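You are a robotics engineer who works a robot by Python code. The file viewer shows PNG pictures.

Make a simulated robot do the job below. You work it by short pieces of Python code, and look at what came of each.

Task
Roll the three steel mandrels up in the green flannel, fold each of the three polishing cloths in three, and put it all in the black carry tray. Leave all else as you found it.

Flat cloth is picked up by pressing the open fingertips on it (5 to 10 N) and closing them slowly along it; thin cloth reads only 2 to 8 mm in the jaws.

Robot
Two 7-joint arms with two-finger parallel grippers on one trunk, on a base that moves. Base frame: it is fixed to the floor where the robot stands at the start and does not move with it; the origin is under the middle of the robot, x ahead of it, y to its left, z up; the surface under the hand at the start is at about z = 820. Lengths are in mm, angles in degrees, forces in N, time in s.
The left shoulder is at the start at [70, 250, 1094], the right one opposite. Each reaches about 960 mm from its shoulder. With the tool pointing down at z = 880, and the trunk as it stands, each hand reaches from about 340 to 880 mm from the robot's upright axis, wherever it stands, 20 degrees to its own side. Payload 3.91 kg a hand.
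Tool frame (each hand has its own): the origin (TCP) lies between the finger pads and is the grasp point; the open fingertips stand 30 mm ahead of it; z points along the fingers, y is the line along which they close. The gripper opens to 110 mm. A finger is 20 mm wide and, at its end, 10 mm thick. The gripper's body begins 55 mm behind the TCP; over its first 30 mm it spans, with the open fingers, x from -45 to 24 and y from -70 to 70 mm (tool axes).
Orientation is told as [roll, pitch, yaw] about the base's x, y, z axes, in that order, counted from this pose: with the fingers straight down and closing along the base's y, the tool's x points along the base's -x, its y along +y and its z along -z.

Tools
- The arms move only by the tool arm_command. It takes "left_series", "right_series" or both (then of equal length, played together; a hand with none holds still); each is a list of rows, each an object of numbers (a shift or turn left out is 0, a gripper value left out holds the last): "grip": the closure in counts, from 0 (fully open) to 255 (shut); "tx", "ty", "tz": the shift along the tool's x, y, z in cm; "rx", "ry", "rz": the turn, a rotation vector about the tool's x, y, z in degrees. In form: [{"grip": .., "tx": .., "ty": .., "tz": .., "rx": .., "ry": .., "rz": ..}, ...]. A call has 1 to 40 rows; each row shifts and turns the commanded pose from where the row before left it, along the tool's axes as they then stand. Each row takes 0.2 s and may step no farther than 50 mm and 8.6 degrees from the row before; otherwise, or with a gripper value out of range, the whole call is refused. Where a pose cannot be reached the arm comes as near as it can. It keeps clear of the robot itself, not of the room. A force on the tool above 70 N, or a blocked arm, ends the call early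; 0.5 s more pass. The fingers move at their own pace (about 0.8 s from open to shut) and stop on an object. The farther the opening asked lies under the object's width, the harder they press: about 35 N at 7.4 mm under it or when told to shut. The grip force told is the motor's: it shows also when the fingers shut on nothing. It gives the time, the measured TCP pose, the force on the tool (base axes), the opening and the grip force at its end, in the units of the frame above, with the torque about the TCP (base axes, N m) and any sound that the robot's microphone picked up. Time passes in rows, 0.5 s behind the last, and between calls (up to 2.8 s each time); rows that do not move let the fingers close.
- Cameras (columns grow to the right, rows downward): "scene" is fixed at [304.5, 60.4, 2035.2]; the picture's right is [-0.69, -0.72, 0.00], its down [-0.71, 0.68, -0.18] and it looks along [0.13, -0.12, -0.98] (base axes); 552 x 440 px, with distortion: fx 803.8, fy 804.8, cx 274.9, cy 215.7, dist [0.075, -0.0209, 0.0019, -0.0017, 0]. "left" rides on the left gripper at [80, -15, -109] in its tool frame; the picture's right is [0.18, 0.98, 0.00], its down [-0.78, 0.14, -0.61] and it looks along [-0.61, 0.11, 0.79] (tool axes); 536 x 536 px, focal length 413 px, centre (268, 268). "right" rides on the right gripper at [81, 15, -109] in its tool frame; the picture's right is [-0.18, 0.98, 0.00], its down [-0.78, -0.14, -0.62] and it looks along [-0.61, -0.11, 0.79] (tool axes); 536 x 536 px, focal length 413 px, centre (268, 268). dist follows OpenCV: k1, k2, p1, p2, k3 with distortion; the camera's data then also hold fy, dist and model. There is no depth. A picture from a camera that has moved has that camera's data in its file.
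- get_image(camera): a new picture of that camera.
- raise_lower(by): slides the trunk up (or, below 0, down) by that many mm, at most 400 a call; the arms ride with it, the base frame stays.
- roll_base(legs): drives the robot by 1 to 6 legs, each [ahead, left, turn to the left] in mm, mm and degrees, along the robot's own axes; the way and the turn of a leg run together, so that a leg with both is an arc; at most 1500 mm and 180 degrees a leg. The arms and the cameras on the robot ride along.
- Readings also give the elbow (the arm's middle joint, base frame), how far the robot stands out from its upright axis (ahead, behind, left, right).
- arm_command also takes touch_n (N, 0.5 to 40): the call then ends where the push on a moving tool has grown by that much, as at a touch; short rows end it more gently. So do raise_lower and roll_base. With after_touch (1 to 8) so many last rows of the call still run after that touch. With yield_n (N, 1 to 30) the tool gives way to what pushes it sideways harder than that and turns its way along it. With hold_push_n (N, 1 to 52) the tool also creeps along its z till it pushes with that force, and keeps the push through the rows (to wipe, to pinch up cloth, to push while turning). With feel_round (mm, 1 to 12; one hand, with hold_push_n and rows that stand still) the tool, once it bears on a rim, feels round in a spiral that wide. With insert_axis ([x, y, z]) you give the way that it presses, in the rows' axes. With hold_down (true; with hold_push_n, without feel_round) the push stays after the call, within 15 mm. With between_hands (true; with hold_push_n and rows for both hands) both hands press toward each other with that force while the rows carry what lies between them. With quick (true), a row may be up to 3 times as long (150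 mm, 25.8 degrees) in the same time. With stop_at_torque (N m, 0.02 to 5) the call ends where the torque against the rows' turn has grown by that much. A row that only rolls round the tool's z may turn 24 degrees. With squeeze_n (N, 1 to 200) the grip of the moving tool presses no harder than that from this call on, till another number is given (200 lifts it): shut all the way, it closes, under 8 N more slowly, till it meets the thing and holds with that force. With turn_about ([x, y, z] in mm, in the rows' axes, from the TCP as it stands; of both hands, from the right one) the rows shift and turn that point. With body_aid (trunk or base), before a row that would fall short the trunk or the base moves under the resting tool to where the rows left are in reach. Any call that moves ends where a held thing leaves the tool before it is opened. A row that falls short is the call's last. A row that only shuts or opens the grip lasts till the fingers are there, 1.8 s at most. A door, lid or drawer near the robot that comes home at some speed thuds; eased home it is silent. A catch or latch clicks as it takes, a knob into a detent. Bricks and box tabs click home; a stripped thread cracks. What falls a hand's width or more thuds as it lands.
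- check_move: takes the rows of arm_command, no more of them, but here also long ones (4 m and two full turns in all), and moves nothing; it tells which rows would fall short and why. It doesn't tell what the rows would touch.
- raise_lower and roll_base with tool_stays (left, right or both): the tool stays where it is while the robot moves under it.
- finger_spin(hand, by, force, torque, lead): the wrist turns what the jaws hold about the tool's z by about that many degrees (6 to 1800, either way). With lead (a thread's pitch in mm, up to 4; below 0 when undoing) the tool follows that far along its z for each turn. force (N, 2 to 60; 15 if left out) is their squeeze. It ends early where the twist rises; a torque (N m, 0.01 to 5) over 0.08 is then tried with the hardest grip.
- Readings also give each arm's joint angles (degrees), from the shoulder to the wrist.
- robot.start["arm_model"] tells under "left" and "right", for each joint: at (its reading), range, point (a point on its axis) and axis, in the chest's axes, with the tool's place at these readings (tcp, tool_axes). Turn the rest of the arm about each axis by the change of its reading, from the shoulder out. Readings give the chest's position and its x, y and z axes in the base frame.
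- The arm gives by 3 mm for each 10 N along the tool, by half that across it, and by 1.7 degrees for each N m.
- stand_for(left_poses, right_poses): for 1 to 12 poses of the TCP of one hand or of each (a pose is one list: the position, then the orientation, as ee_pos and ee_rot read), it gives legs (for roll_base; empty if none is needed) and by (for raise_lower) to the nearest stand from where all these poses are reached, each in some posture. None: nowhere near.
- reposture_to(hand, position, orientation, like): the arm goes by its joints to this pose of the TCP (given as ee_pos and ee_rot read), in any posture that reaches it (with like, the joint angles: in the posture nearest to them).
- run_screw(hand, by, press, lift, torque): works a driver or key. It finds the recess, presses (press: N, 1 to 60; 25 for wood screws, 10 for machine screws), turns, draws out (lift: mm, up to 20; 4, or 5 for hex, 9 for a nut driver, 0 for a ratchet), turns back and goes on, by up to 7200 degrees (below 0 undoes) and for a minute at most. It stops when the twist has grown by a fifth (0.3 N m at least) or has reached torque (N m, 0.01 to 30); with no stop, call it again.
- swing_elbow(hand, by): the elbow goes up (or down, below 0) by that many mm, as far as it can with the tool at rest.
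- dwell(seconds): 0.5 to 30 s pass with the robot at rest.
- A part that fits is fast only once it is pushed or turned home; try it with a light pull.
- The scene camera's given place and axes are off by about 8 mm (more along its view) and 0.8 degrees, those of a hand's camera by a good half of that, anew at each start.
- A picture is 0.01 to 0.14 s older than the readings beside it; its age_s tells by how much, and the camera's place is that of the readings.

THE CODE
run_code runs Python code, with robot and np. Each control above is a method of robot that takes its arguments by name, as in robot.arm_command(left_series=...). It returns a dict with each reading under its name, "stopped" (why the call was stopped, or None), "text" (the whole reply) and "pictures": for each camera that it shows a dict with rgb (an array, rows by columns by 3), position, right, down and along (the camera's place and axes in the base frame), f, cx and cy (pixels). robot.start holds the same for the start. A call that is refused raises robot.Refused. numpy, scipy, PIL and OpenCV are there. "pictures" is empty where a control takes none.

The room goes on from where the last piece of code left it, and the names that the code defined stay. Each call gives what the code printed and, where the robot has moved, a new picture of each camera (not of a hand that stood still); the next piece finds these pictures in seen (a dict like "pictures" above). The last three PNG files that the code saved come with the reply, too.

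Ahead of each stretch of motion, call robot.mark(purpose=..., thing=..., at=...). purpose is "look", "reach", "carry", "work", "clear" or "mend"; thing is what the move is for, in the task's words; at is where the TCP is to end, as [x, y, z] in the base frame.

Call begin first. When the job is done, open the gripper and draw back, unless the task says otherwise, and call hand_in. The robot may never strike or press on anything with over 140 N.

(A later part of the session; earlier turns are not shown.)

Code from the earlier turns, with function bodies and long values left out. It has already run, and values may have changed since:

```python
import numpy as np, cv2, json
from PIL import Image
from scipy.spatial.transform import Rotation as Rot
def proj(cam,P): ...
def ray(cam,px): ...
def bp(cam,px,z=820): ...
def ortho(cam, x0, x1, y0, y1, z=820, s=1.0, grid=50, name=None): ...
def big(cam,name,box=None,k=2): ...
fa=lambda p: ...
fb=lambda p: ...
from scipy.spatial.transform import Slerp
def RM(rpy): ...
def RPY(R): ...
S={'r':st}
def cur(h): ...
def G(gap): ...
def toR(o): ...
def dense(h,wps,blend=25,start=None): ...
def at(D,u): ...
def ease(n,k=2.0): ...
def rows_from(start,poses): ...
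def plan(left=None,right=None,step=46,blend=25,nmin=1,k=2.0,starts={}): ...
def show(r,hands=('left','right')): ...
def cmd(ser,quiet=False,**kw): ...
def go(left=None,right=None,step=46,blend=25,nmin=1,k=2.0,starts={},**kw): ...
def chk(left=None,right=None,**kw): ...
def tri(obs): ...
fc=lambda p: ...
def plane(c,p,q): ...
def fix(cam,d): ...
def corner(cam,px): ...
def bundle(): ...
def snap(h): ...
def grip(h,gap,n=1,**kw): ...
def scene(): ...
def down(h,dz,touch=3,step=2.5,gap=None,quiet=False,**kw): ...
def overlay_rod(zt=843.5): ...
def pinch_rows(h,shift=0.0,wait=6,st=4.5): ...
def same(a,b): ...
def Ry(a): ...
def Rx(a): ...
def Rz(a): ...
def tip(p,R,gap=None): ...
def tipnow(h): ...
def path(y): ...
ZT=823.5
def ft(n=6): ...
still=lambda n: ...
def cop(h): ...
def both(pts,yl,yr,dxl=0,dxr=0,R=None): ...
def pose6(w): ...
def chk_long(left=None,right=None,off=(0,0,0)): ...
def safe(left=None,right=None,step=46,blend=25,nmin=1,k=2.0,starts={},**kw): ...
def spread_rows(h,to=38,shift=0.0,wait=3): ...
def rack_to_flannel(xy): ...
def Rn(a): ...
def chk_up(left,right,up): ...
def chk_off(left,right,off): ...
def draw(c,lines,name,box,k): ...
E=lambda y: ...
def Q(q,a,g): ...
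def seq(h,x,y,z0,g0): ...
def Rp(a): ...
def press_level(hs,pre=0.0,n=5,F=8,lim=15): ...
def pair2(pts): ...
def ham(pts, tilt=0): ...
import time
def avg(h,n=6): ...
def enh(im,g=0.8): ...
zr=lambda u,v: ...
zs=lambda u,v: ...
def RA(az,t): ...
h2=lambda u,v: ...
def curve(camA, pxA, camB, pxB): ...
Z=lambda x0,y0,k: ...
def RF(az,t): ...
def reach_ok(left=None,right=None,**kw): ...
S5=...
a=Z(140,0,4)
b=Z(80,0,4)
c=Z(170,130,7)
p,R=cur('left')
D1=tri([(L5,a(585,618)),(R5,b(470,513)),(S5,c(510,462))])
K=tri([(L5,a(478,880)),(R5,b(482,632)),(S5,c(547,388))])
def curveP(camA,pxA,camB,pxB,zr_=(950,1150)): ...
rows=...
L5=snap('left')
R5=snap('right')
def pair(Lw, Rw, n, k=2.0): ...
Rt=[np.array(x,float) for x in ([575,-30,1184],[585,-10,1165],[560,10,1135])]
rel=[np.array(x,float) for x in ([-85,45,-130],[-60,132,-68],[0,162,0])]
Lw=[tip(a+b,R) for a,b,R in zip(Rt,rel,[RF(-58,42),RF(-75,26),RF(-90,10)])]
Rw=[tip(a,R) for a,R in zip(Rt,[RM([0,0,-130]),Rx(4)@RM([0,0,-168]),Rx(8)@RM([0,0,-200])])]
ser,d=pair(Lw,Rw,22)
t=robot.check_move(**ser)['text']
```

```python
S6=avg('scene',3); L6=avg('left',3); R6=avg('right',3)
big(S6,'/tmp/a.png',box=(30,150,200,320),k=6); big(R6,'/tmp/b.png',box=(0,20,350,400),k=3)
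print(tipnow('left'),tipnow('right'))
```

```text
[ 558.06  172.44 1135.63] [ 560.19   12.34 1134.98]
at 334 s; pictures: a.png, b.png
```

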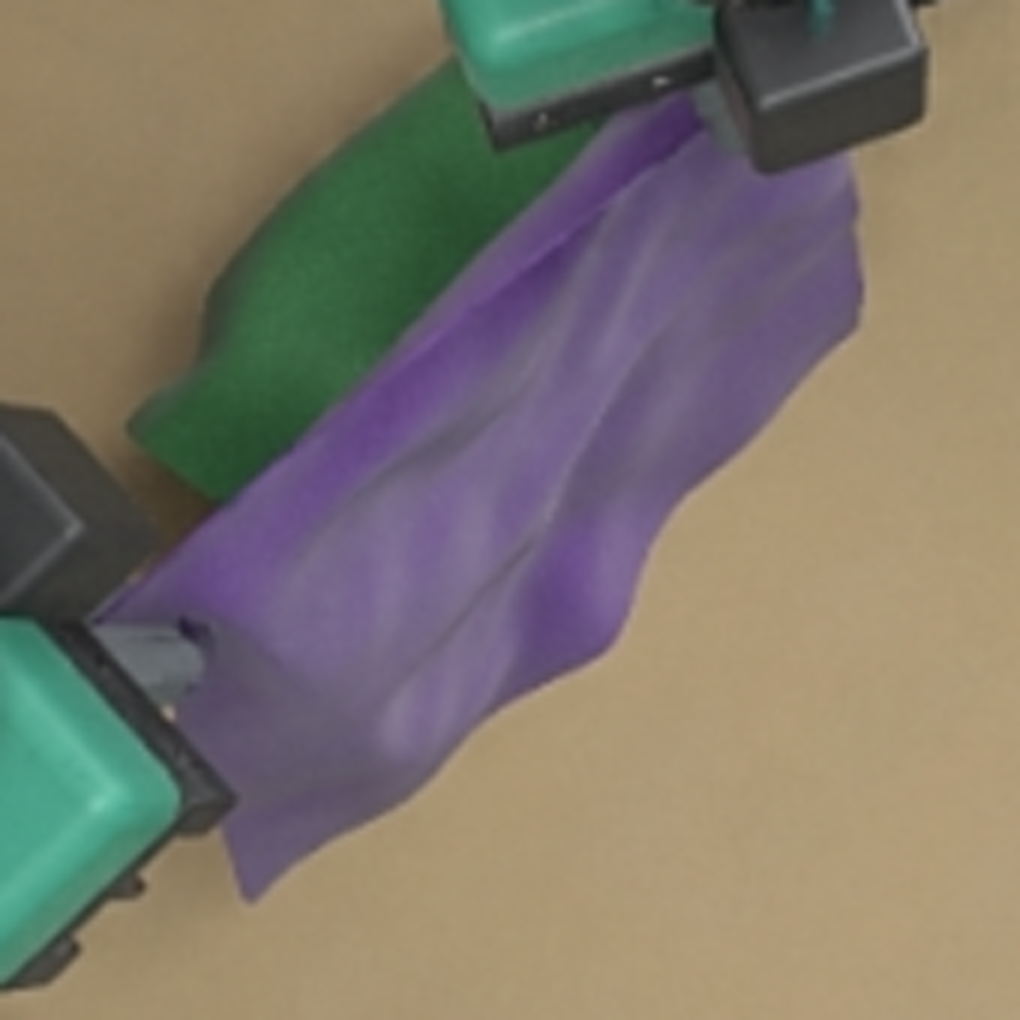

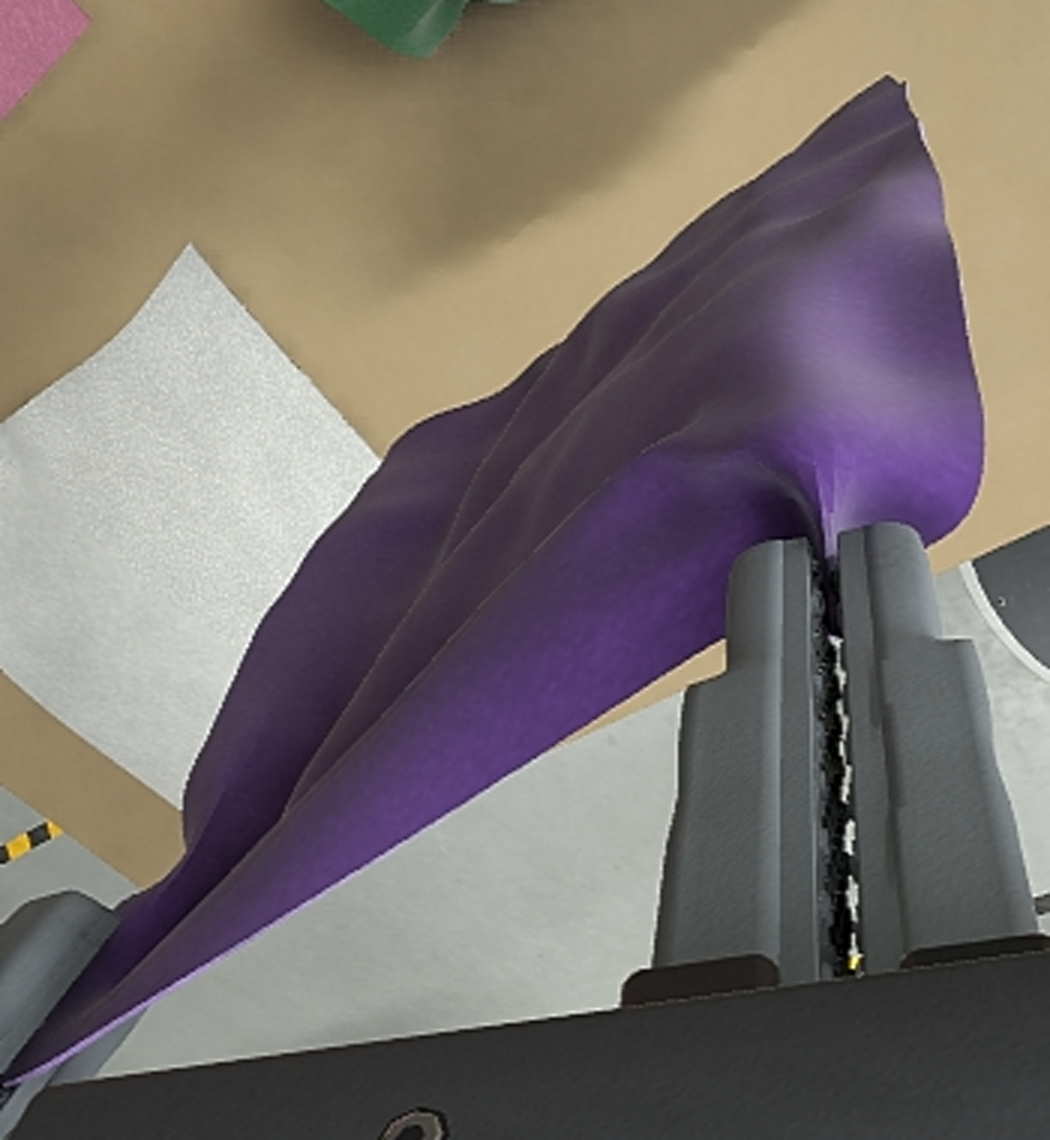

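```python
a=Z(30,150,6); b=Z(0,20,3)
print(tri([(S6,a(858,325)),(R6,b(888,75))]))
print(tri([(S6,a(610,652)),(R6,b(410,428))]))
for z in (870,885,900): 
    P=bp(S6,[a(858,325),a(690,490),a(610,652),a(490,712),a(410,795),a(252,903)],z); print(z,P.round(0).tolist(),np.linalg.norm(np.diff(P,axis=0),axis=1).sum())
    print('   R',bp(R6,[b(888,75),b(410,428)],z).round(0).tolist())
# white cloth corner and pink corner seen by the right camera
print(bp(R6,[b(190,243),b(90,20)],823))
```

```text
(array([569.93,  19.72, 891.7 ]), [array([-0.2,  0. ]), array([ 0.4, -0. ])])
(array([552.8 , 126.25, 994.33]), [array([-21.5,  -6. ]), array([37.8, 13.5])])
870 [[575.0, 19.0, 870.0], [572.0, 76.0, 870.0], [554.0, 117.0, 870.0], [563.0, 148.0, 870.0], [561.0, 175.0, 870.0], [566.0, 219.0, 870.0]] 205.76181609330857
   R [[566.0, 24.0, 870.0], [549.0, 234.0, 870.0]]
885 [[571.0, 19.0, 885.0], [568.0, 76.0, 885.0], [551.0, 116.0, 885.0], [560.0, 146.0, 885.0], [557.0, 173.0, 885.0], [563.0, 217.0, 885.0]] 203.1330065617795
   R [[569.0, 21.0, 885.0], [552.0, 223.0, 885.0]]
900 [[568.0, 20.0, 900.0], [565.0, 76.0, 900.0], [548.0, 115.0, 900.0], [556.0, 145.0, 900.0], [554.0, 172.0, 900.0], [560.0, 215.0, 900.0]] 200.5041970302505
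   R [[571.0, 19.0, 900.0], [556.0, 212.0, 900.0]]
[[637.43 291.04 823.  ]
 [706.23 261.53 823.  ]]
at 334 s; pictures: none, as the robot has not moved
```

```python
def chain_sim(paths,ks,N=9,L=265.,T=6.0,dt=2e-4,x_init=None,held=None,mu=0.6,release=None):
    # paths: (B,M,2) of the held node; ks: (B,) bending stiffness in m g l. mm, s.
    B=len(ks); l=L/N; g=9810.; held=N if held is None else held
    X=np.array(x_init,float).copy(); V=np.zeros_like(X); m=np.ones(N+1); m[[0,-1]]=.5
    kb=np.array(ks)[:,None]*g*l; kst=6e6; kc=2e6; th=2.0; n=int(T/dt); out=[]
    M=paths.shape[1]; mask=np.abs(np.arange(N+1)[:,None]-(np.arange(N)[None]+.5))>1
    for it in range(n):
        F=np.zeros_like(X); F[...,1]-=g*m; F-=8*V*m[:,None]
        E=X[:,1:]-X[:,:-1]; d=np.linalg.norm(E,axis=2,keepdims=True); t=E/d
        f=(kst*(d-l)+300*((V[:,1:]-V[:,:-1])*t).sum(2,keepdims=True))*t; F[:,:-1]+=f; F[:,1:]-=f
        c=(kb/l**2)[...,None]*(E[:,1:]-E[:,:-1]); F[:,:-2]-=c; F[:,1:-1]+=2*c; F[:,2:]-=c
        pen=np.maximum(1-X[...,1],0); fn=np.maximum(kc*pen-400*V[...,1]*(pen>0),0); F[...,1]+=fn; F[...,0]-=0.45*fn*np.clip(V[...,0]/3,-1,1)
        D=X[:,:,None]-X[:,None,:-1]; u=np.clip((D*t[:,None]).sum(3)/d[:,None,:,0],0,1); W=D-u[...,None]*E[:,None]; dist=np.linalg.norm(W,axis=3)+1e-9
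        pen=np.maximum(th-dist,0)*mask
        if pen.any():
            nn=W/dist[...,None]; rv=V[:,:,None]-(V[:,None,:-1]*(1-u[...,None])+V[:,None,1:]*u[...,None]); vn=(rv*nn).sum(3)
            fn=np.maximum(.5*kc*pen-200*vn*(pen>0),0); tt=np.stack([-nn[...,1],nn[...,0]],-1)
            ff=fn[...,None]*(nn-mu*np.clip((rv*tt).sum(3)/5,-1,1)[...,None]*tt)
            F+=ff.sum(2); F[:,:-1]-=(ff*(1-u[...,None])).sum(1); F[:,1:]-=(ff*u[...,None]).sum(1)
        V+=dt*F/m[:,None]; X+=dt*V
        s=it/(n*.8)*(M-1)
        if s<M-1: i=int(s); X[:,held]=paths[:,i]+(s-i)*(paths[:,i+1]-paths[:,i]); V[:,held]=0
        if it%(n//15)==0: out.append(X.copy())
    out.append(X.copy()); return np.array(out)
def resamp(P,M=60):
    P=np.array(P,float); s=np.r_[0,np.cumsum(np.linalg.norm(np.diff(P,axis=0),axis=1))]; q=np.linspace(0,s[-1],M); return np.stack([np.interp(q,s,P[:,k]) for k in (0,1)],1)
PA={'lin':[(4,272),(-88,178),(0,92),(-86,8)],
    'over':[(4,272),(-96,178),(8,92),(-86,8)],
    'arc':[(4,272),(-92,178),(-40,160),(8,120),(20,92),(-10,84),(-55,55),(-84,8)],
    'arc2':[(4,272),(-88,180),(-30,150),(15,100),(8,88),(-40,62),(-84,8)]}
KS=[0.3,1,2,4]
paths=np.array([resamp(p) for p in PA.values() for k in KS]); ks=[k for p in PA for k in KS]
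x0=np.zeros((len(ks),10,2)); x0[...,0]=4; x0[...,1]=272-265+np.arange(10)*265/9
t0=time.time(); o=chain_sim(paths,ks,T=5,x_init=x0); print(time.time()-t0)
def plot_sim(o,names,KS,name,x0=-130,w=260,hh=150,fr=(4,7,10)):
    im=np.full((len(names)*hh*2,len(KS)*w,3),255,np.uint8)
    for b in range(o.shape[1]):
        r_,c_=divmod(b,len(KS)); org=np.array([c_*w-x0,(r_+1)*hh*2-10])
        for f in list(fr)+[-1]:
            P=o[f,b]*[1,-1] if f!=-1 else o[f,b]*[1,-3]
            cv2.polylines(im,[(P+org).astype(np.int32)],False,(170,170,170) if f!=-1 else (200,0,0),1,cv2.LINE_AA)
        cv2.putText(im,f'{names[r_]} k{KS[c_]} w{np.ptp(o[-1,b,:,0]):.0f}',(c_*w+5,r_*hh*2+20),0,.5,(0,0,0),1)
    Image.fromarray(im).save(name)
plot_sim(o,list(PA),KS,'/tmp/a.png',x0=-170)
```

```text
7.00501823425293
at 334 s; pictures: a.png
```

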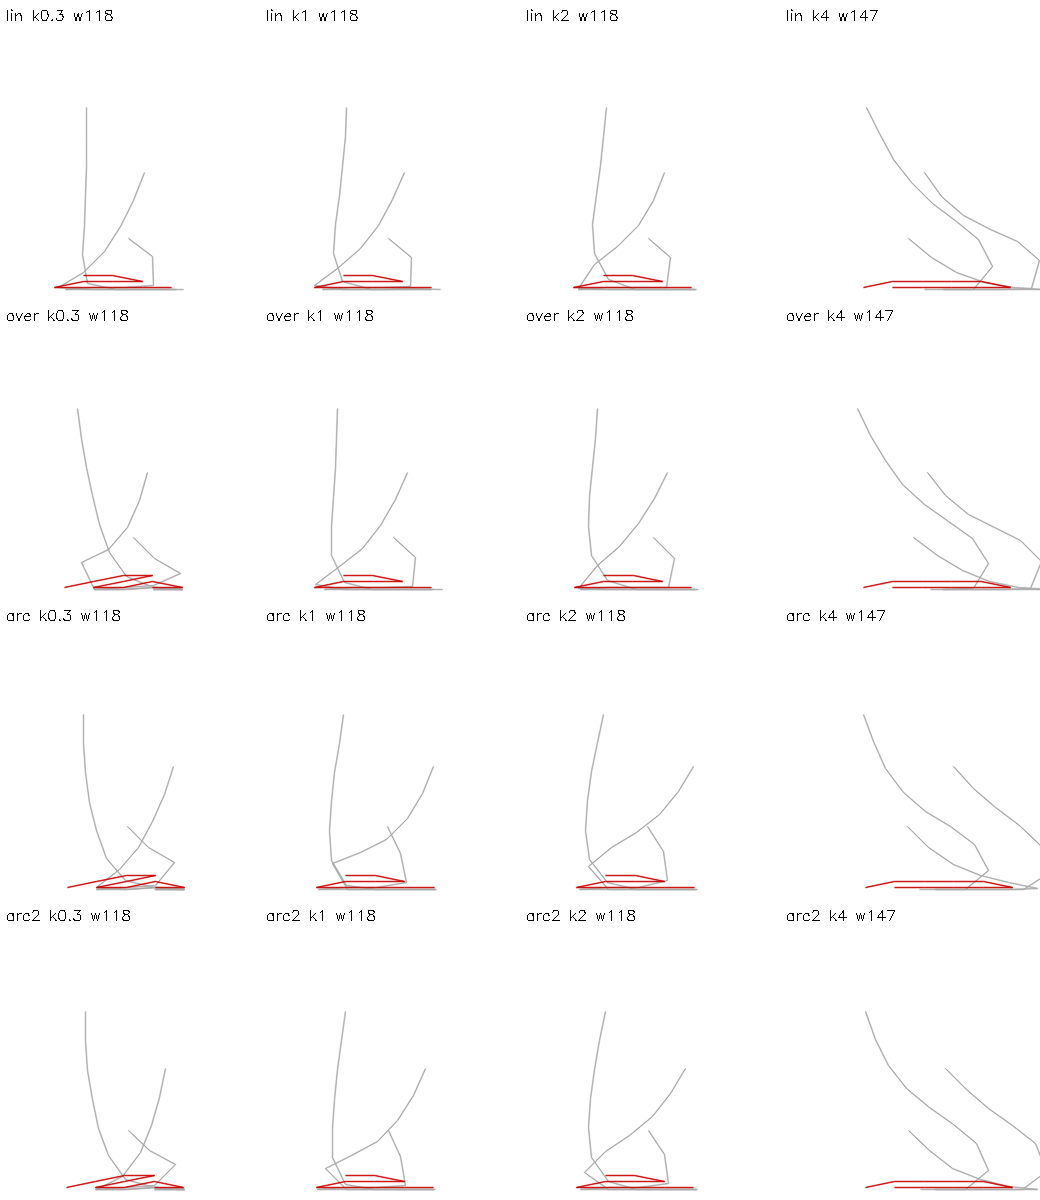

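```python
def mkpath(h1,xm,hm,x2,h2,b3,x3):
    P=[(135,270),(90,252),(25,h1+8),(0,h1),(xm,hm),(x2,h2),((x2+x3)/2+b3*.7,(h2+8)/2+b3*.7*(-1 if 0 else 1)),(x3,8)]
    P[6]=((x2+x3)/2-b3*.7,(h2+8)/2+b3*.7)
    return P
def layers(X):
    sg=np.sign(np.diff(X[:,0])); runs=np.diff(np.r_[0,np.where(np.diff(sg)!=0)[0]+1,len(sg)]); return tuple(int(x) for x in runs)
KS=[0.4,1,2,3.5]; C_=[]
for h1 in (185,197,209):
  for (x2,h2) in ((110,95),(125,105),(140,105),(140,118),(155,110)):
    for b in (8,22):
        C_.append((h1,x2/2+b*.6,(h1+h2)/2+b*.8,x2,h2,8,x2-100))
paths=np.array([resamp(mkpath(*c)) for c in C_ for k in KS]); ks=[k for c in C_ for k in KS]
x0=np.zeros((len(ks),10,2)); x0[...,0]=135; x0[...,1]=270-265+np.arange(10)*265/9
t0=time.time(); o=chain_sim(paths,ks,T=6,x_init=x0); print(time.time()-t0)
for i,c in enumerate(C_): print(np.round(c).astype(int),[(layers(o[-1,i*4+j]),int(o[-1,i*4+j,:,0].min())) for j in range(4)])
```

```text
35.6955451965332
[185  60 146 110  95   8  10] [((4, 2, 3), -15), ((4, 2, 3), -15), ((5, 2, 2), -15), ((6, 3), -78)]
[185  68 158 110  95   8  10] [((4, 2, 3), -15), ((4, 2, 3), -16), ((5, 2, 2), -15), ((6, 3), -78)]
[185  67 151 125 105   8  25] [((4, 2, 3), 15), ((4, 3, 2), 17), ((4, 3, 2), 14), ((6, 3), -63)]
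[185  76 163 125 105   8  25] [((4, 3, 2), 14), ((4, 3, 2), 13), ((4, 3, 2), 13), ((6, 3), -63)]
[185  75 151 140 105   8  40] [((3, 3, 3), 39), ((4, 3, 2), 10), ((4, 3, 2), 10), ((4, 3, 2), 10)]
[185  83 163 140 105   8  40] [((3, 3, 3), 39), ((4, 3, 2), 10), ((4, 3, 2), 10), ((4, 3, 2), 10)]
[185  75 158 140 118   8  40] [((3, 3, 3), 39), ((3, 3, 3), 39), ((4, 3, 2), 10), ((6, 3), -47)]
[185  83 169 140 118   8  40] [((3, 3, 3), 39), ((3, 3, 3), 39), ((4, 3, 2), 10), ((6, 3), -48)]
[185  82 154 155 110   8  55] [((3, 3, 3), 45), ((3, 3, 3), 44), ((4, 3, 2), 13), ((4, 3, 2), 15)]
[185  91 165 155 110   8  55] [((3, 3, 3), 45), ((3, 3, 3), 43), ((4, 3, 2), 12), ((4, 3, 2), 15)]
[197  60 152 110  95   8  10] [((4, 2, 3), -22), ((4, 2, 3), -21), ((4, 2, 3), -26), ((6, 3), -78)]
[197  68 164 110  95   8  10] [((4, 2, 3), -22), ((4, 2, 3), -21), ((4, 3, 2), 2), ((6, 3), -78)]
[197  67 157 125 105   8  25] [((4, 3, 2), -5), ((4, 3, 2), 8), ((4, 3, 2), -4), ((4, 3, 2), -4)]
[197  76 169 125 105   8  25] [((3, 3, 3), 24), ((4, 3, 2), 6), ((4, 3, 2), -4), ((4, 3, 2), -4)]
[197  75 157 140 105   8  40] [((3, 3, 3), 37), ((4, 3, 2), 8), ((4, 3, 2), 2), ((4, 3, 2), 9)]
[197  83 169 140 105   8  40] [((3, 3, 3), 34), ((3, 3, 3), 36), ((4, 3, 2), 1), ((4, 3, 2), 10)]
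[197  75 164 140 118   8  40] [((3, 3, 3), 39), ((3, 3, 3), 37), ((4, 3, 2), 0), ((5, 4), -18)]
[197  83 175 140 118   8  40] [((3, 3, 3), 35), ((3, 3, 3), 39), ((3, 3, 3), 29), ((6, 3), -49)]
[197  82 160 155 110   8  55] [((3, 3, 3), 36), ((3, 3, 3), 39), ((3, 3, 3), 32), ((4, 5), 7)]
[197  91 171 155 110   8  55] [((3, 3, 3), 34), ((3, 3, 3), 36), ((3, 3, 3), 32), ((4, 5), 6)]
[209  60 158 110  95   8  10] [((4, 3, 2), -5), ((4, 3, 2), -2), ((4, 3, 2), -5), ((4, 5), -4)]
[209  68 170 110  95   8  10] [((3, 3, 3), 9), ((4, 3, 2), -3), ((4, 3, 2), -5), ((4, 5), -4)]
[209  67 163 125 105   8  25] [((3, 3, 3), 23), ((4, 3, 2), -5), ((4, 3, 2), -5), ((4, 3, 2), -4)]
[209  76 175 125 105   8  25] [((3, 3, 3), 21), ((3, 3, 3), 23), ((4, 3, 2), -6), ((4, 3, 2), -4)]
[209  75 163 140 105   8  40] [((3, 3, 3), 20), ((3, 3, 3), 24), ((3, 3, 3), 20), ((4, 3, 2), 0)]
[209  83 175 140 105   8  40] [((3, 3, 3), 21), ((3, 3, 3), 22), ((3, 3, 3), 20), ((4, 3, 2), 1)]
[209  75 170 140 118   8  40] [((3, 3, 3), 24), ((3, 3, 3), 24), ((3, 3, 3), 23), ((5, 4), -19)]
[209  83 181 140 118   8  40] [((3, 3, 3), 25), ((3, 3, 3), 23), ((3, 3, 3), 20), ((5, 4), -18)]
[209  82 166 155 110   8  55] [((3, 3, 3), 32), ((3, 3, 3), 29), ((3, 3, 3), 26), ((4, 5), 0)]
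[209  91 177 155 110   8  55] [((3, 3, 3), 33), ((3, 3, 3), 30), ((3, 3, 3), 25), ((4, 5), 0)]
at 334 s; pictures: none, as the robot has not moved
```

```python
def hang(x,h,a=0,lean=0,yR=5,sp=161,yawR=-186):
    s,c=np.sin(np.radians(a)),np.cos(np.radians(a))
    return tip([x+20*s,yR+sp,ZT+h-20*c],RA(0,a)), tip([x,yR,ZT+h+1.5],Ry(-lean)@RM([0,0,yawR]))
def hpath(pts):
    W=[hang(*p) for p in pts]; return dict(left=[w[0] for w in W],right=[w[1] for w in W])
T0=485
robot.mark(purpose="work", thing="purple polishing cloth: fold in three, lay the first third", at=[T0,166,ZT+205+10])
W=hpath([(595,300),(612,280),(T0+88,253),(T0+25,213),(T0,205)])
r=safe(**W,step=16,blend=20,k=2.5)
S7=avg('scene',3); L7=snap('left'); R7=snap('right'); big(S7,'/tmp/a.png',box=(20,130,280,390),k=4)
```

```text
t 338.6 stopped None
  left [485.8, 166.2, 1038.5] [0.5, -0.1, -89.7] F [-0.3, -0.8, -0.2] T [0.08, -0.04, 0.05] gap 1.9 34.9 J [107.4, 44.2, -88.2, 117.1, 106.9, -96.3, -15.5]
  right [484.9, 1.6, 1059.9] [0.3, -0.2, 174.0] F [0.0, 0.2, -0.2] T [0.03, 0.01, -0.02] gap 2.0 35.1 J [141.6, 10.1, -124.8, 104.2, -40.7, 65.1, 71.8]
   left joints allow a turn about the tool's z of: [160.0, -190.0] | right joints allow a turn about the tool's z of: [120.0, -260.0] | stops so far: 1, the hardest at 115 N
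at 339 s; pictures: scene, right, left, a.png
```

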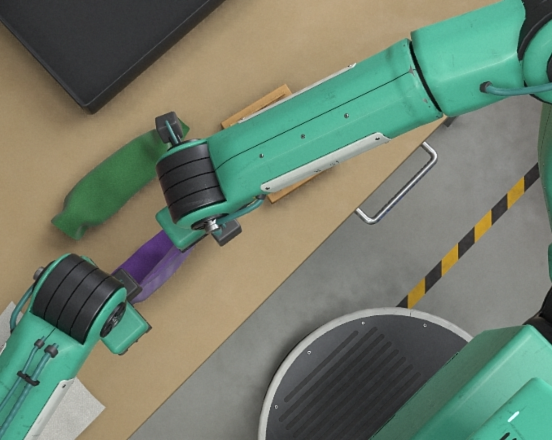

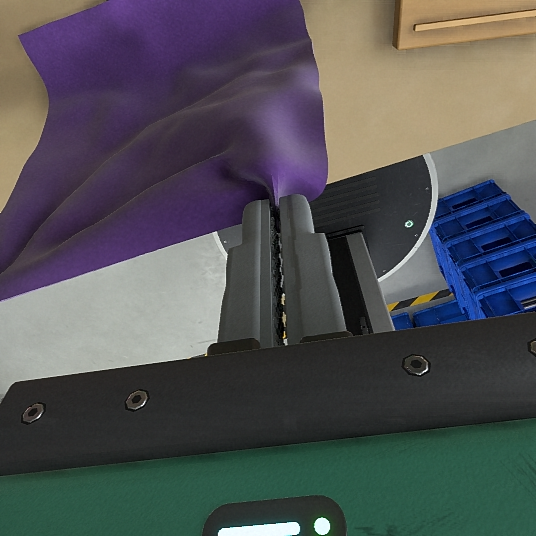

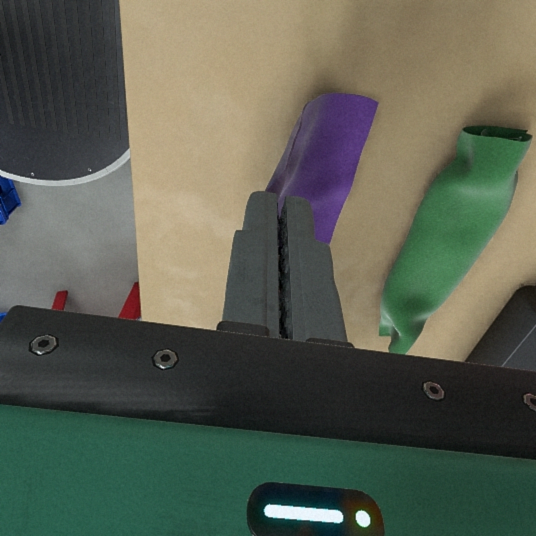

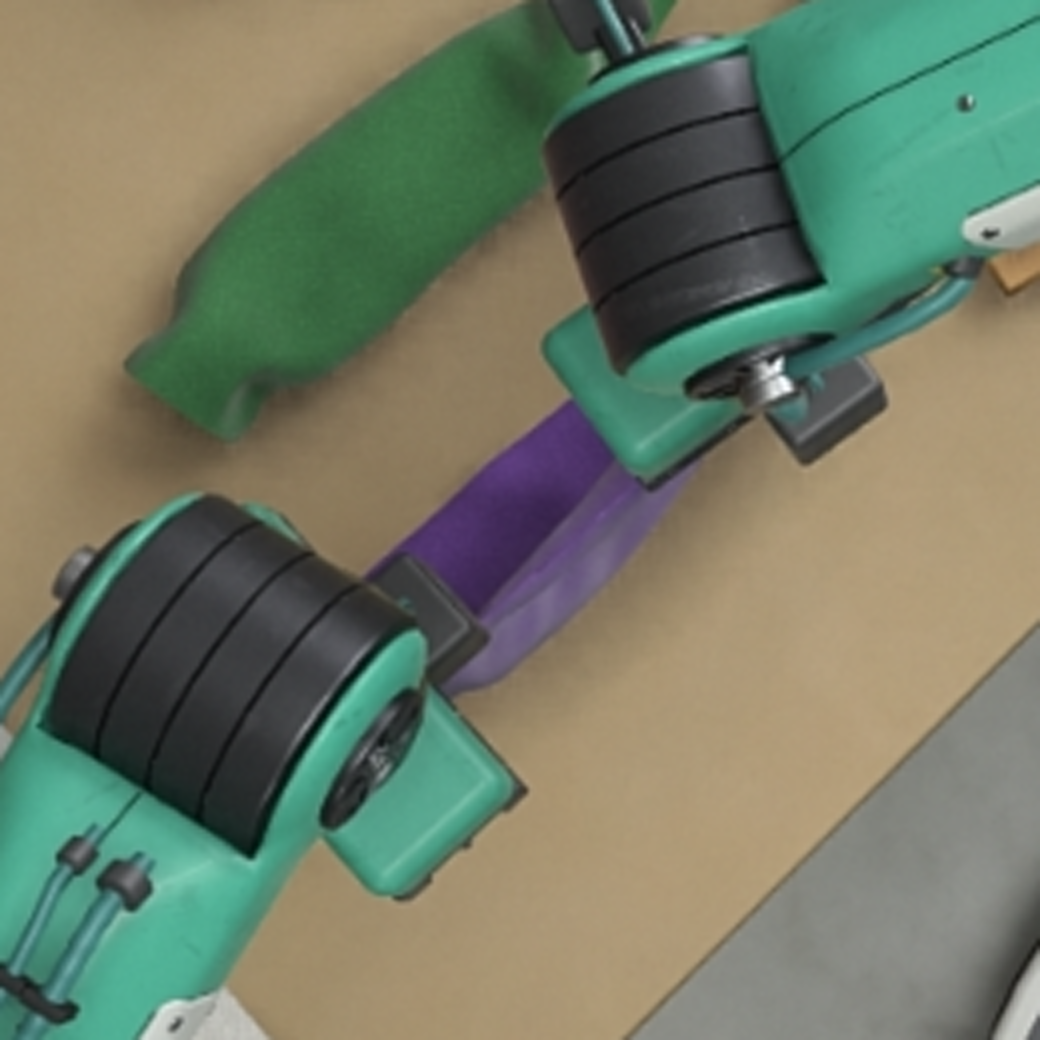

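```python
print(bp(L7,[(378,102),(356,180),(329,244),(335,93),(310,100)],823).round(0)); print(bp(R7,[(19,35),(107,0)],823).round(0))
a=Z(20,130,4); print(bp(S7,[a(370,580),a(490,465),a(570,402)],823).round(0))
print(tri([(L7,(378,102)),(R7,(19,35))]))
for p,d in curveP(R7,[(30,62),(46,88),(48,105),(43,135),(30,160)],L7,[(378,102),(355,95),(335,93),(318,95),(306,104),(295,130),(280,165),(266,192)],(820,1000)): print(p.round(0),round(d,1))
print(bp(R7,[(300,0)],823))
```

```text
[[567. 169. 823.]
 [571. 104. 823.]
 [566.  35. 823.]
 [533. 170. 823.]
 [516. 161. 823.]]
[[568. 167. 823.]
 [569.  95. 823.]]
[[565. 156. 823.]
 [568.  94. 823.]
 [565.  56. 823.]]
(array([568.25, 168.49, 820.08]), [array([ 0.1, -0. ]), array([0.1, 0.1])])
[551. 171. 823.] 0.2
[531. 169. 824.] 0.1
[521. 170. 835.] 0.2
[508. 169. 864.] 0.1
[501. 169. 896.] 0.1
[[530.25 -34.98 823.  ]]
at 339 s; pictures: none, as the robot has not moved
```

```python
def init_shape(L,N=9):
    P=np.array([(568,1),(531,1.5),(520,12),(508,41),(501,73),(486,205),(486,230)],float); 
    # rigid links stepped along the measured curve
    Q=resamp(P,4000); X=[Q[0]]; i=0
    for _ in range(N):
        d=np.linalg.norm(Q[i:]-X[-1],axis=1); j=np.argmax(d>=L/N); i+=j; X.append(Q[i])
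    return np.array(X)
KS=[0.2,0.5,1,2]; res={}
for L in (254,266):
    X0=init_shape(L); top=X0[-1]; dh=top[1]-205   # unknown depth of the corner in the jaws
    C_=[(xm,hm,x2,h2) for (xm,hm) in ((540,172),(545,182)) for (x2,h2) in ((590,95),(600,95),(610,95),(600,108),(612,108),(622,100))]
    ps=[resamp([top,(xm,hm+dh),(x2,h2+dh),(560,84+dh*.7),(515,55+dh*.4),(484,10)]) for xm,hm,x2,h2 in C_ for k in KS]
    o=chain_sim(np.array(ps),[k for c in C_ for k in KS],L=L,T=5,x_init=np.repeat(X0[None],len(ps),0)); print(L,top)
    for i,c in enumerate(C_): print(c,[(layers(o[-1,i*4+j]),int(o[-1,i*4+j,:,0].min()),int(o[-1,i*4+j,:,0].max())) for j in range(4)])
```

```text
254 [486.   212.93]
(540, 172, 590, 95) [((3, 3, 3), 483, 568), ((3, 3, 3), 483, 568), ((3, 3, 3), 483, 568), ((4, 3, 2), 455, 568)]
(540, 172, 600, 95) [((3, 3, 3), 483, 568), ((3, 3, 3), 483, 568), ((3, 3, 3), 483, 568), ((3, 3, 3), 483, 568)]
(540, 172, 610, 95) [((3, 3, 3), 483, 568), ((3, 3, 3), 483, 568), ((3, 3, 3), 483, 568), ((3, 3, 3), 483, 568)]
(540, 172, 600, 108) [((3, 3, 3), 483, 568), ((3, 3, 3), 483, 568), ((3, 3, 3), 483, 568), ((3, 3, 3), 483, 568)]
(540, 172, 612, 108) [((3, 2, 4), 481, 585), ((3, 2, 4), 482, 588), ((3, 3, 3), 500, 584), ((3, 3, 3), 483, 568)]
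(540, 172, 622, 100) [((2, 3, 4), 483, 596), ((3, 2, 4), 480, 592), ((3, 2, 4), 483, 589), ((3, 3, 3), 501, 585)]
(545, 182, 590, 95) [((3, 3, 3), 483, 568), ((3, 3, 3), 483, 568), ((3, 3, 3), 483, 568), ((3, 3, 3), 483, 568)]
(545, 182, 600, 95) [((3, 3, 3), 483, 568), ((3, 3, 3), 483, 568), ((3, 3, 3), 483, 568), ((3, 3, 3), 483, 568)]
(545, 182, 610, 95) [((3, 3, 3), 483, 568), ((3, 3, 3), 483, 568), ((3, 3, 3), 483, 568), ((3, 3, 3), 483, 568)]
(545, 182, 600, 108) [((3, 3, 3), 483, 568), ((3, 3, 3), 483, 568), ((3, 3, 3), 483, 568), ((3, 3, 3), 483, 568)]
(545, 182, 612, 108) [((2, 3, 4), 483, 596), ((3, 3, 3), 483, 568), ((3, 3, 3), 499, 584), ((3, 3, 3), 483, 568)]
(545, 182, 622, 100) [((2, 3, 4), 483, 596), ((3, 2, 4), 449, 567), ((3, 2, 4), 481, 591), ((3, 3, 3), 499, 583)]
266 [486.  225.2]
(540, 172, 590, 95) [((3, 3, 3), 483, 572), ((3, 3, 3), 483, 572), ((3, 3, 3), 483, 571), ((3, 3, 3), 483, 572)]
(540, 172, 600, 95) [((3, 3, 3), 483, 572), ((3, 3, 3), 483, 572), ((3, 3, 3), 483, 572), ((3, 3, 3), 483, 572)]
(540, 172, 610, 95) [((3, 3, 3), 483, 572), ((3, 3, 3), 483, 572), ((3, 3, 3), 483, 572), ((3, 3, 3), 483, 572)]
(540, 172, 600, 108) [((3, 3, 3), 483, 572), ((3, 3, 3), 483, 572), ((3, 3, 3), 483, 572), ((3, 3, 3), 483, 572)]
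(540, 172, 612, 108) [((2, 3, 4), 482, 600), ((3, 3, 3), 483, 572), ((3, 3, 3), 483, 572), ((3, 3, 3), 483, 572)]
(540, 172, 622, 100) [((2, 3, 4), 482, 600), ((2, 3, 4), 483, 601), ((3, 3, 3), 497, 585), ((3, 3, 3), 483, 572)]
(545, 182, 590, 95) [((2, 3, 4), 482, 600), ((3, 3, 3), 483, 572), ((3, 3, 3), 483, 572), ((3, 3, 3), 482, 571)]
(545, 182, 600, 95) [((2, 3, 4), 482, 600), ((3, 3, 3), 483, 572), ((3, 3, 3), 483, 572), ((3, 3, 3), 483, 572)]
(545, 182, 610, 95) [((2, 3, 4), 482, 600), ((3, 3, 3), 483, 572), ((3, 3, 3), 483, 572), ((3, 3, 3), 483, 572)]
(545, 182, 600, 108) [((2, 3, 4), 482, 600), ((3, 3, 3), 483, 572), ((3, 3, 3), 483, 572), ((3, 3, 3), 483, 571)]
(545, 182, 612, 108) [((2, 3, 4), 482, 600), ((3, 3, 3), 483, 572), ((3, 3, 3), 483, 572), ((3, 3, 3), 483, 572)]
(545, 182, 622, 100) [((2, 3, 4), 482, 600), ((2, 3, 4), 483, 600), ((3, 3, 3), 483, 572), ((3, 3, 3), 483, 572)]
at 339 s; pictures: none, as the robot has not moved
```

```python
robot.mark(purpose="work", thing="purple polishing cloth: fold in three, lay the second third", at=[597,166,ZT+96+10])
W=hpath([(540,172,-10),(597,96,-15)])
r=safe(**W,step=16,blend=20,k=2.5)
S8=avg('scene',3); L8=snap('left'); R8=snap('right'); big(S8,'/tmp/a.png',box=(20,130,280,390),k=4); big(L8,'/tmp/b.png',box=(100,0,460,300),k=3)
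```

```text
t 342.1 stopped None
  left [600.4, 165.8, 930.1] [-14.3, 0.0, -90.2] F [-0.5, -0.6, -0.4] T [0.07, -0.09, 0.01] gap 1.9 35.0 J [95.5, 34.2, -94.0, 89.7, 106.0, -97.2, -34.1]
  right [597.2, 3.7, 950.0] [0.0, 0.0, 174.1] F [0.2, -0.1, -0.2] T [0.04, 0.03, -0.02] gap 2.0 34.6 J [124.1, 6.0, -129.4, 88.6, -50.2, 62.1, 65.9]
   left joints allow a turn about the tool's z of: [140.0, -220.0] | right joints allow a turn about the tool's z of: [120.0, -250.0] | stops so far: 1, the hardest at 115 N
at 342 s; pictures: scene, right, left, a.png, b.png
```

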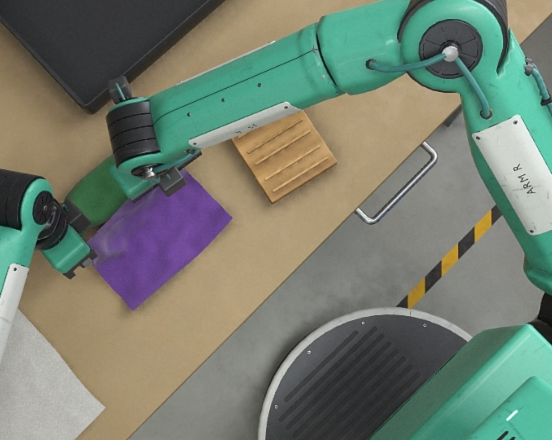

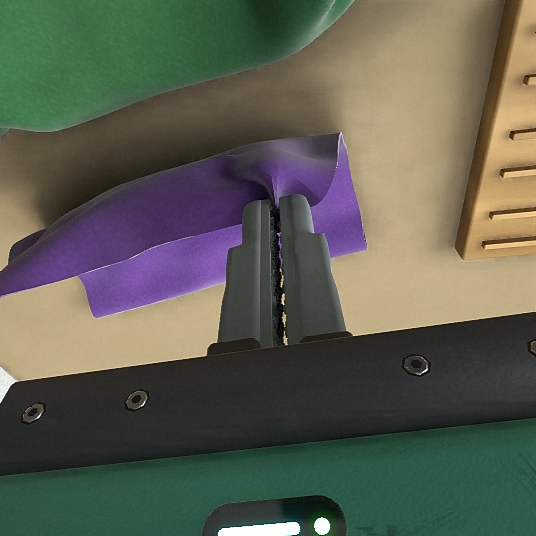

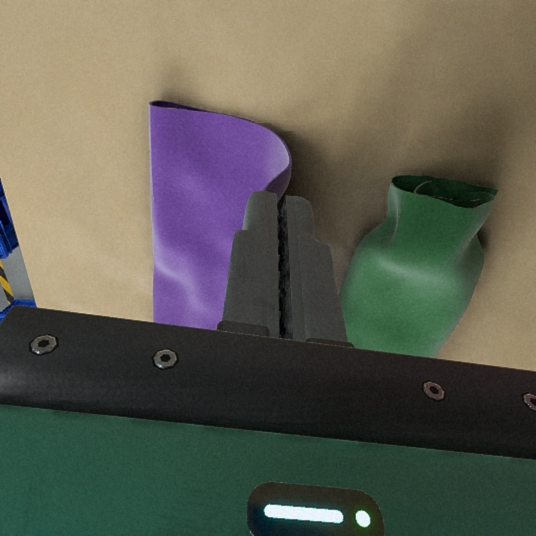

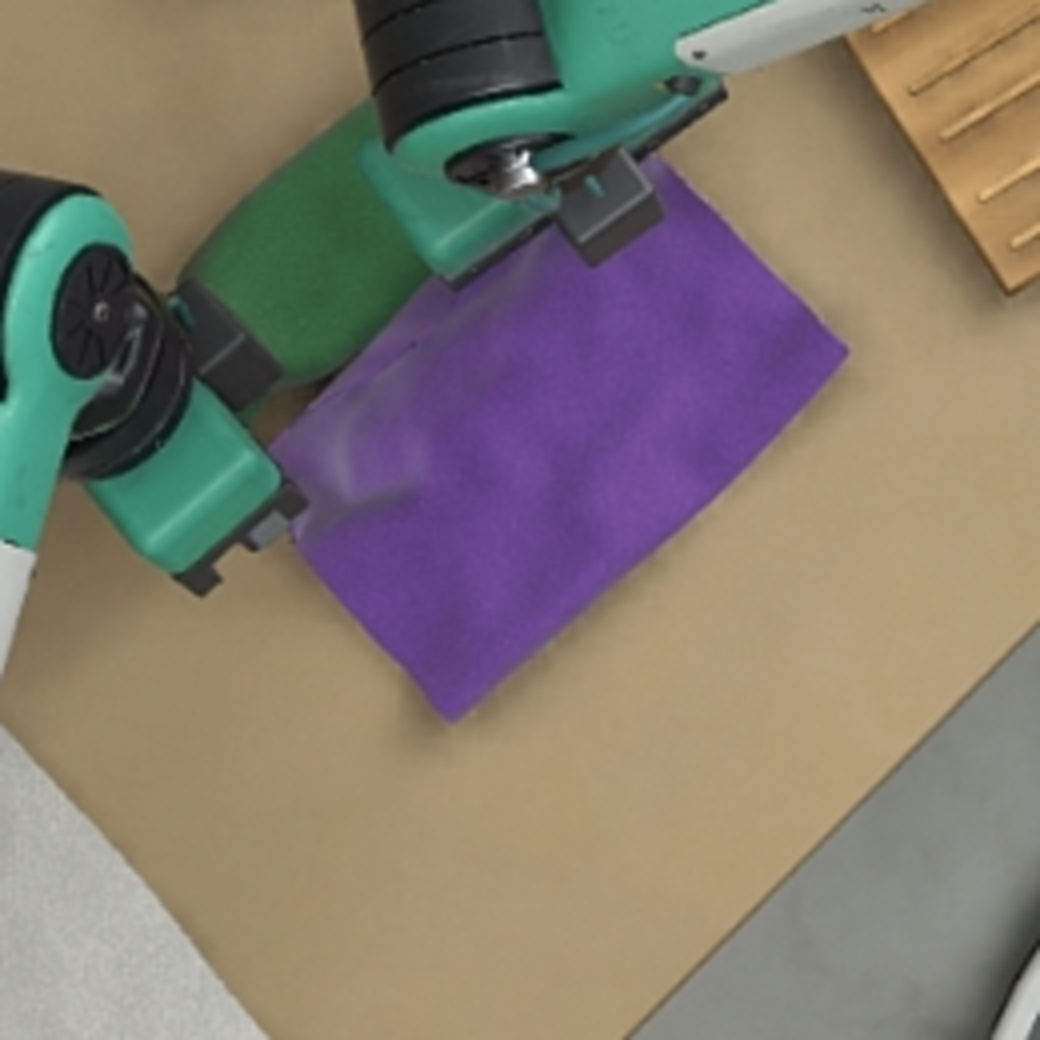

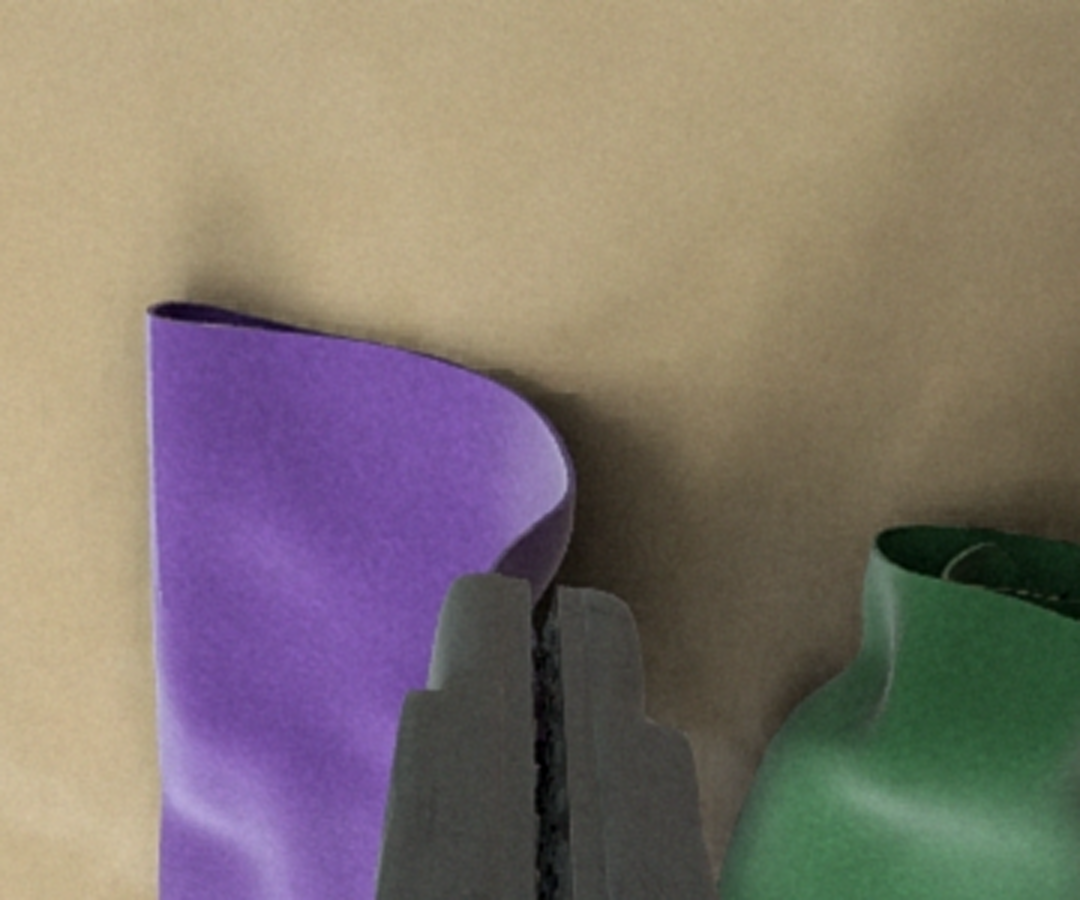

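```python
a=Z(20,130,4); b=Z(100,0,3)
print('fold scene',bp(S8,[a(452,722),a(600,592),a(720,487),a(850,350)],826).round(0).tolist())
print('fold left',bp(L8,[b(149,312),b(156,600),b(160,880)],826).round(0).tolist())
print('fold right',bp(R8,[(95,317),(200,290),(367,250)],826).round(0).tolist())
print('bottom corner',bp(R8,[(10,250)],823).round(0).tolist(), bp(L8,[b(510,372)],823).round(0).tolist())
for p,d in curveP(L8,[b(*q) for q in [(160,318),(250,327),(350,340),(430,355),(500,380),(550,425),(572,475),(560,512)]],S8,[a(452,722),a(405,665),a(350,605),a(297,545),a(290,520)],(815,930)): print(p.round(0),round(d,1))
for z in (826,):
    print(bp(L8,[b(*q) for q in [(250,327),(350,340),(430,355),(500,380)]],z).round(0).tolist())
# the left side edge taken to lie in the plane y = 169
def on_plane(cam,px,ax,v):
    r=ray(cam,px); t=(v-cam['position'][ax])/r[:,ax]; return cam['position']+t[:,None]*r
P=on_plane(L8,[b(*q) for q in [(149,312),(200,322),(250,327),(350,340),(430,355),(500,380),(550,425),(572,475),(560,512),(500,560)]],1,169.5); print(P.round(0)); print(np.cumsum(np.linalg.norm(np.diff(P,axis=0),axis=1)))
```

```text
fold scene [[503.0, 168.0, 826.0], [502.0, 95.0, 826.0], [501.0, 35.0, 826.0], [507.0, -37.0, 826.0]]
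fold left [[500.0, 167.0, 826.0], [501.0, 107.0, 826.0], [503.0, 27.0, 826.0]]
fold right [[498.0, 177.0, 826.0], [500.0, 88.0, 826.0], [501.0, -36.0, 826.0]]
bottom corner [[570.0, 201.0, 823.0]] [[568.0, 173.0, 823.0]]
[503. 168. 828.] 0.1
[518. 168. 822.] 0.1
[535. 168. 815.] 0.1
[551. 169. 815.] 0.7
[565. 168. 816.] 0.1
[578. 167. 828.] 0.1
[585. 166. 844.] 0.0
[586. 165. 856.] 0.0
[[520.0, 170.0, 826.0], [539.0, 172.0, 826.0], [554.0, 173.0, 826.0], [567.0, 172.0, 826.0]]
[[503. 170. 831.]
 [512. 170. 830.]
 [519. 170. 826.]
 [536. 170. 819.]
 [551. 170. 815.]
 [565. 170. 819.]
 [579. 170. 834.]
 [586. 170. 852.]
 [588. 170. 867.]
 [584. 170. 888.]]
[  9.2   18.06  36.26  51.27  66.2   86.26 106.47 121.38 142.26]
at 342 s; pictures: none, as the robot has not moved
```

```python
b=Z(0,20,3)
print('top edge, taut',on_plane(R6,[b(5,1085),b(300,900),b(600,725)],0,558.5).round(0).tolist())
print('top edge now',on_plane(R8,[(0,297),(80,276),(160,246),(240,226)],0,600).round(0).tolist())
print('right side edge',on_plane(R8,[(367,250),(360,210),(350,170),(342,133),(338,150),(333,185),(312,206)],1,-36).round(0).tolist())
big(R8,'/tmp/a.png',box=(0,100,400,340),k=3)
im=L8['rgb'][85:215,135:305]; Image.fromarray(enh(cv2.resize(im,None,fx=7,fy=7,interpolation=cv2.INTER_CUBIC))).save('/tmp/b.png')
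g=cv2.cvtColor(avg('scene',8)['rgb'],cv2.COLOR_RGB2GRAY); c=dict(S8); c['rgb']=np.dstack([g]*3)
o=ortho(c,480,620,-60,190,z=826,s=4,grid=0).astype(float); m=np.median(o[200:450,200:800]); Image.fromarray(np.clip((o-m)*7+128,0,255).astype(np.uint8)).save('/tmp/c.png')
```

```text
top edge, taut [[558.0, 159.0, 1173.0], [558.0, 103.0, 1154.0], [558.0, 50.0, 1139.0]]
top edge now [[600.0, 122.0, 929.0], [600.0, 85.0, 929.0], [600.0, 52.0, 922.0], [600.0, 18.0, 923.0]]
right side edge [[501.0, -36.0, 827.0], [535.0, -36.0, 829.0], [555.0, -36.0, 810.0], [577.0, -36.0, 802.0], [535.0, -36.0, 731.0], [338.0, -36.0, 412.0], [1001.0, -36.0, 1622.0]]
at 342 s; pictures: a.png, b.png, c.png
```

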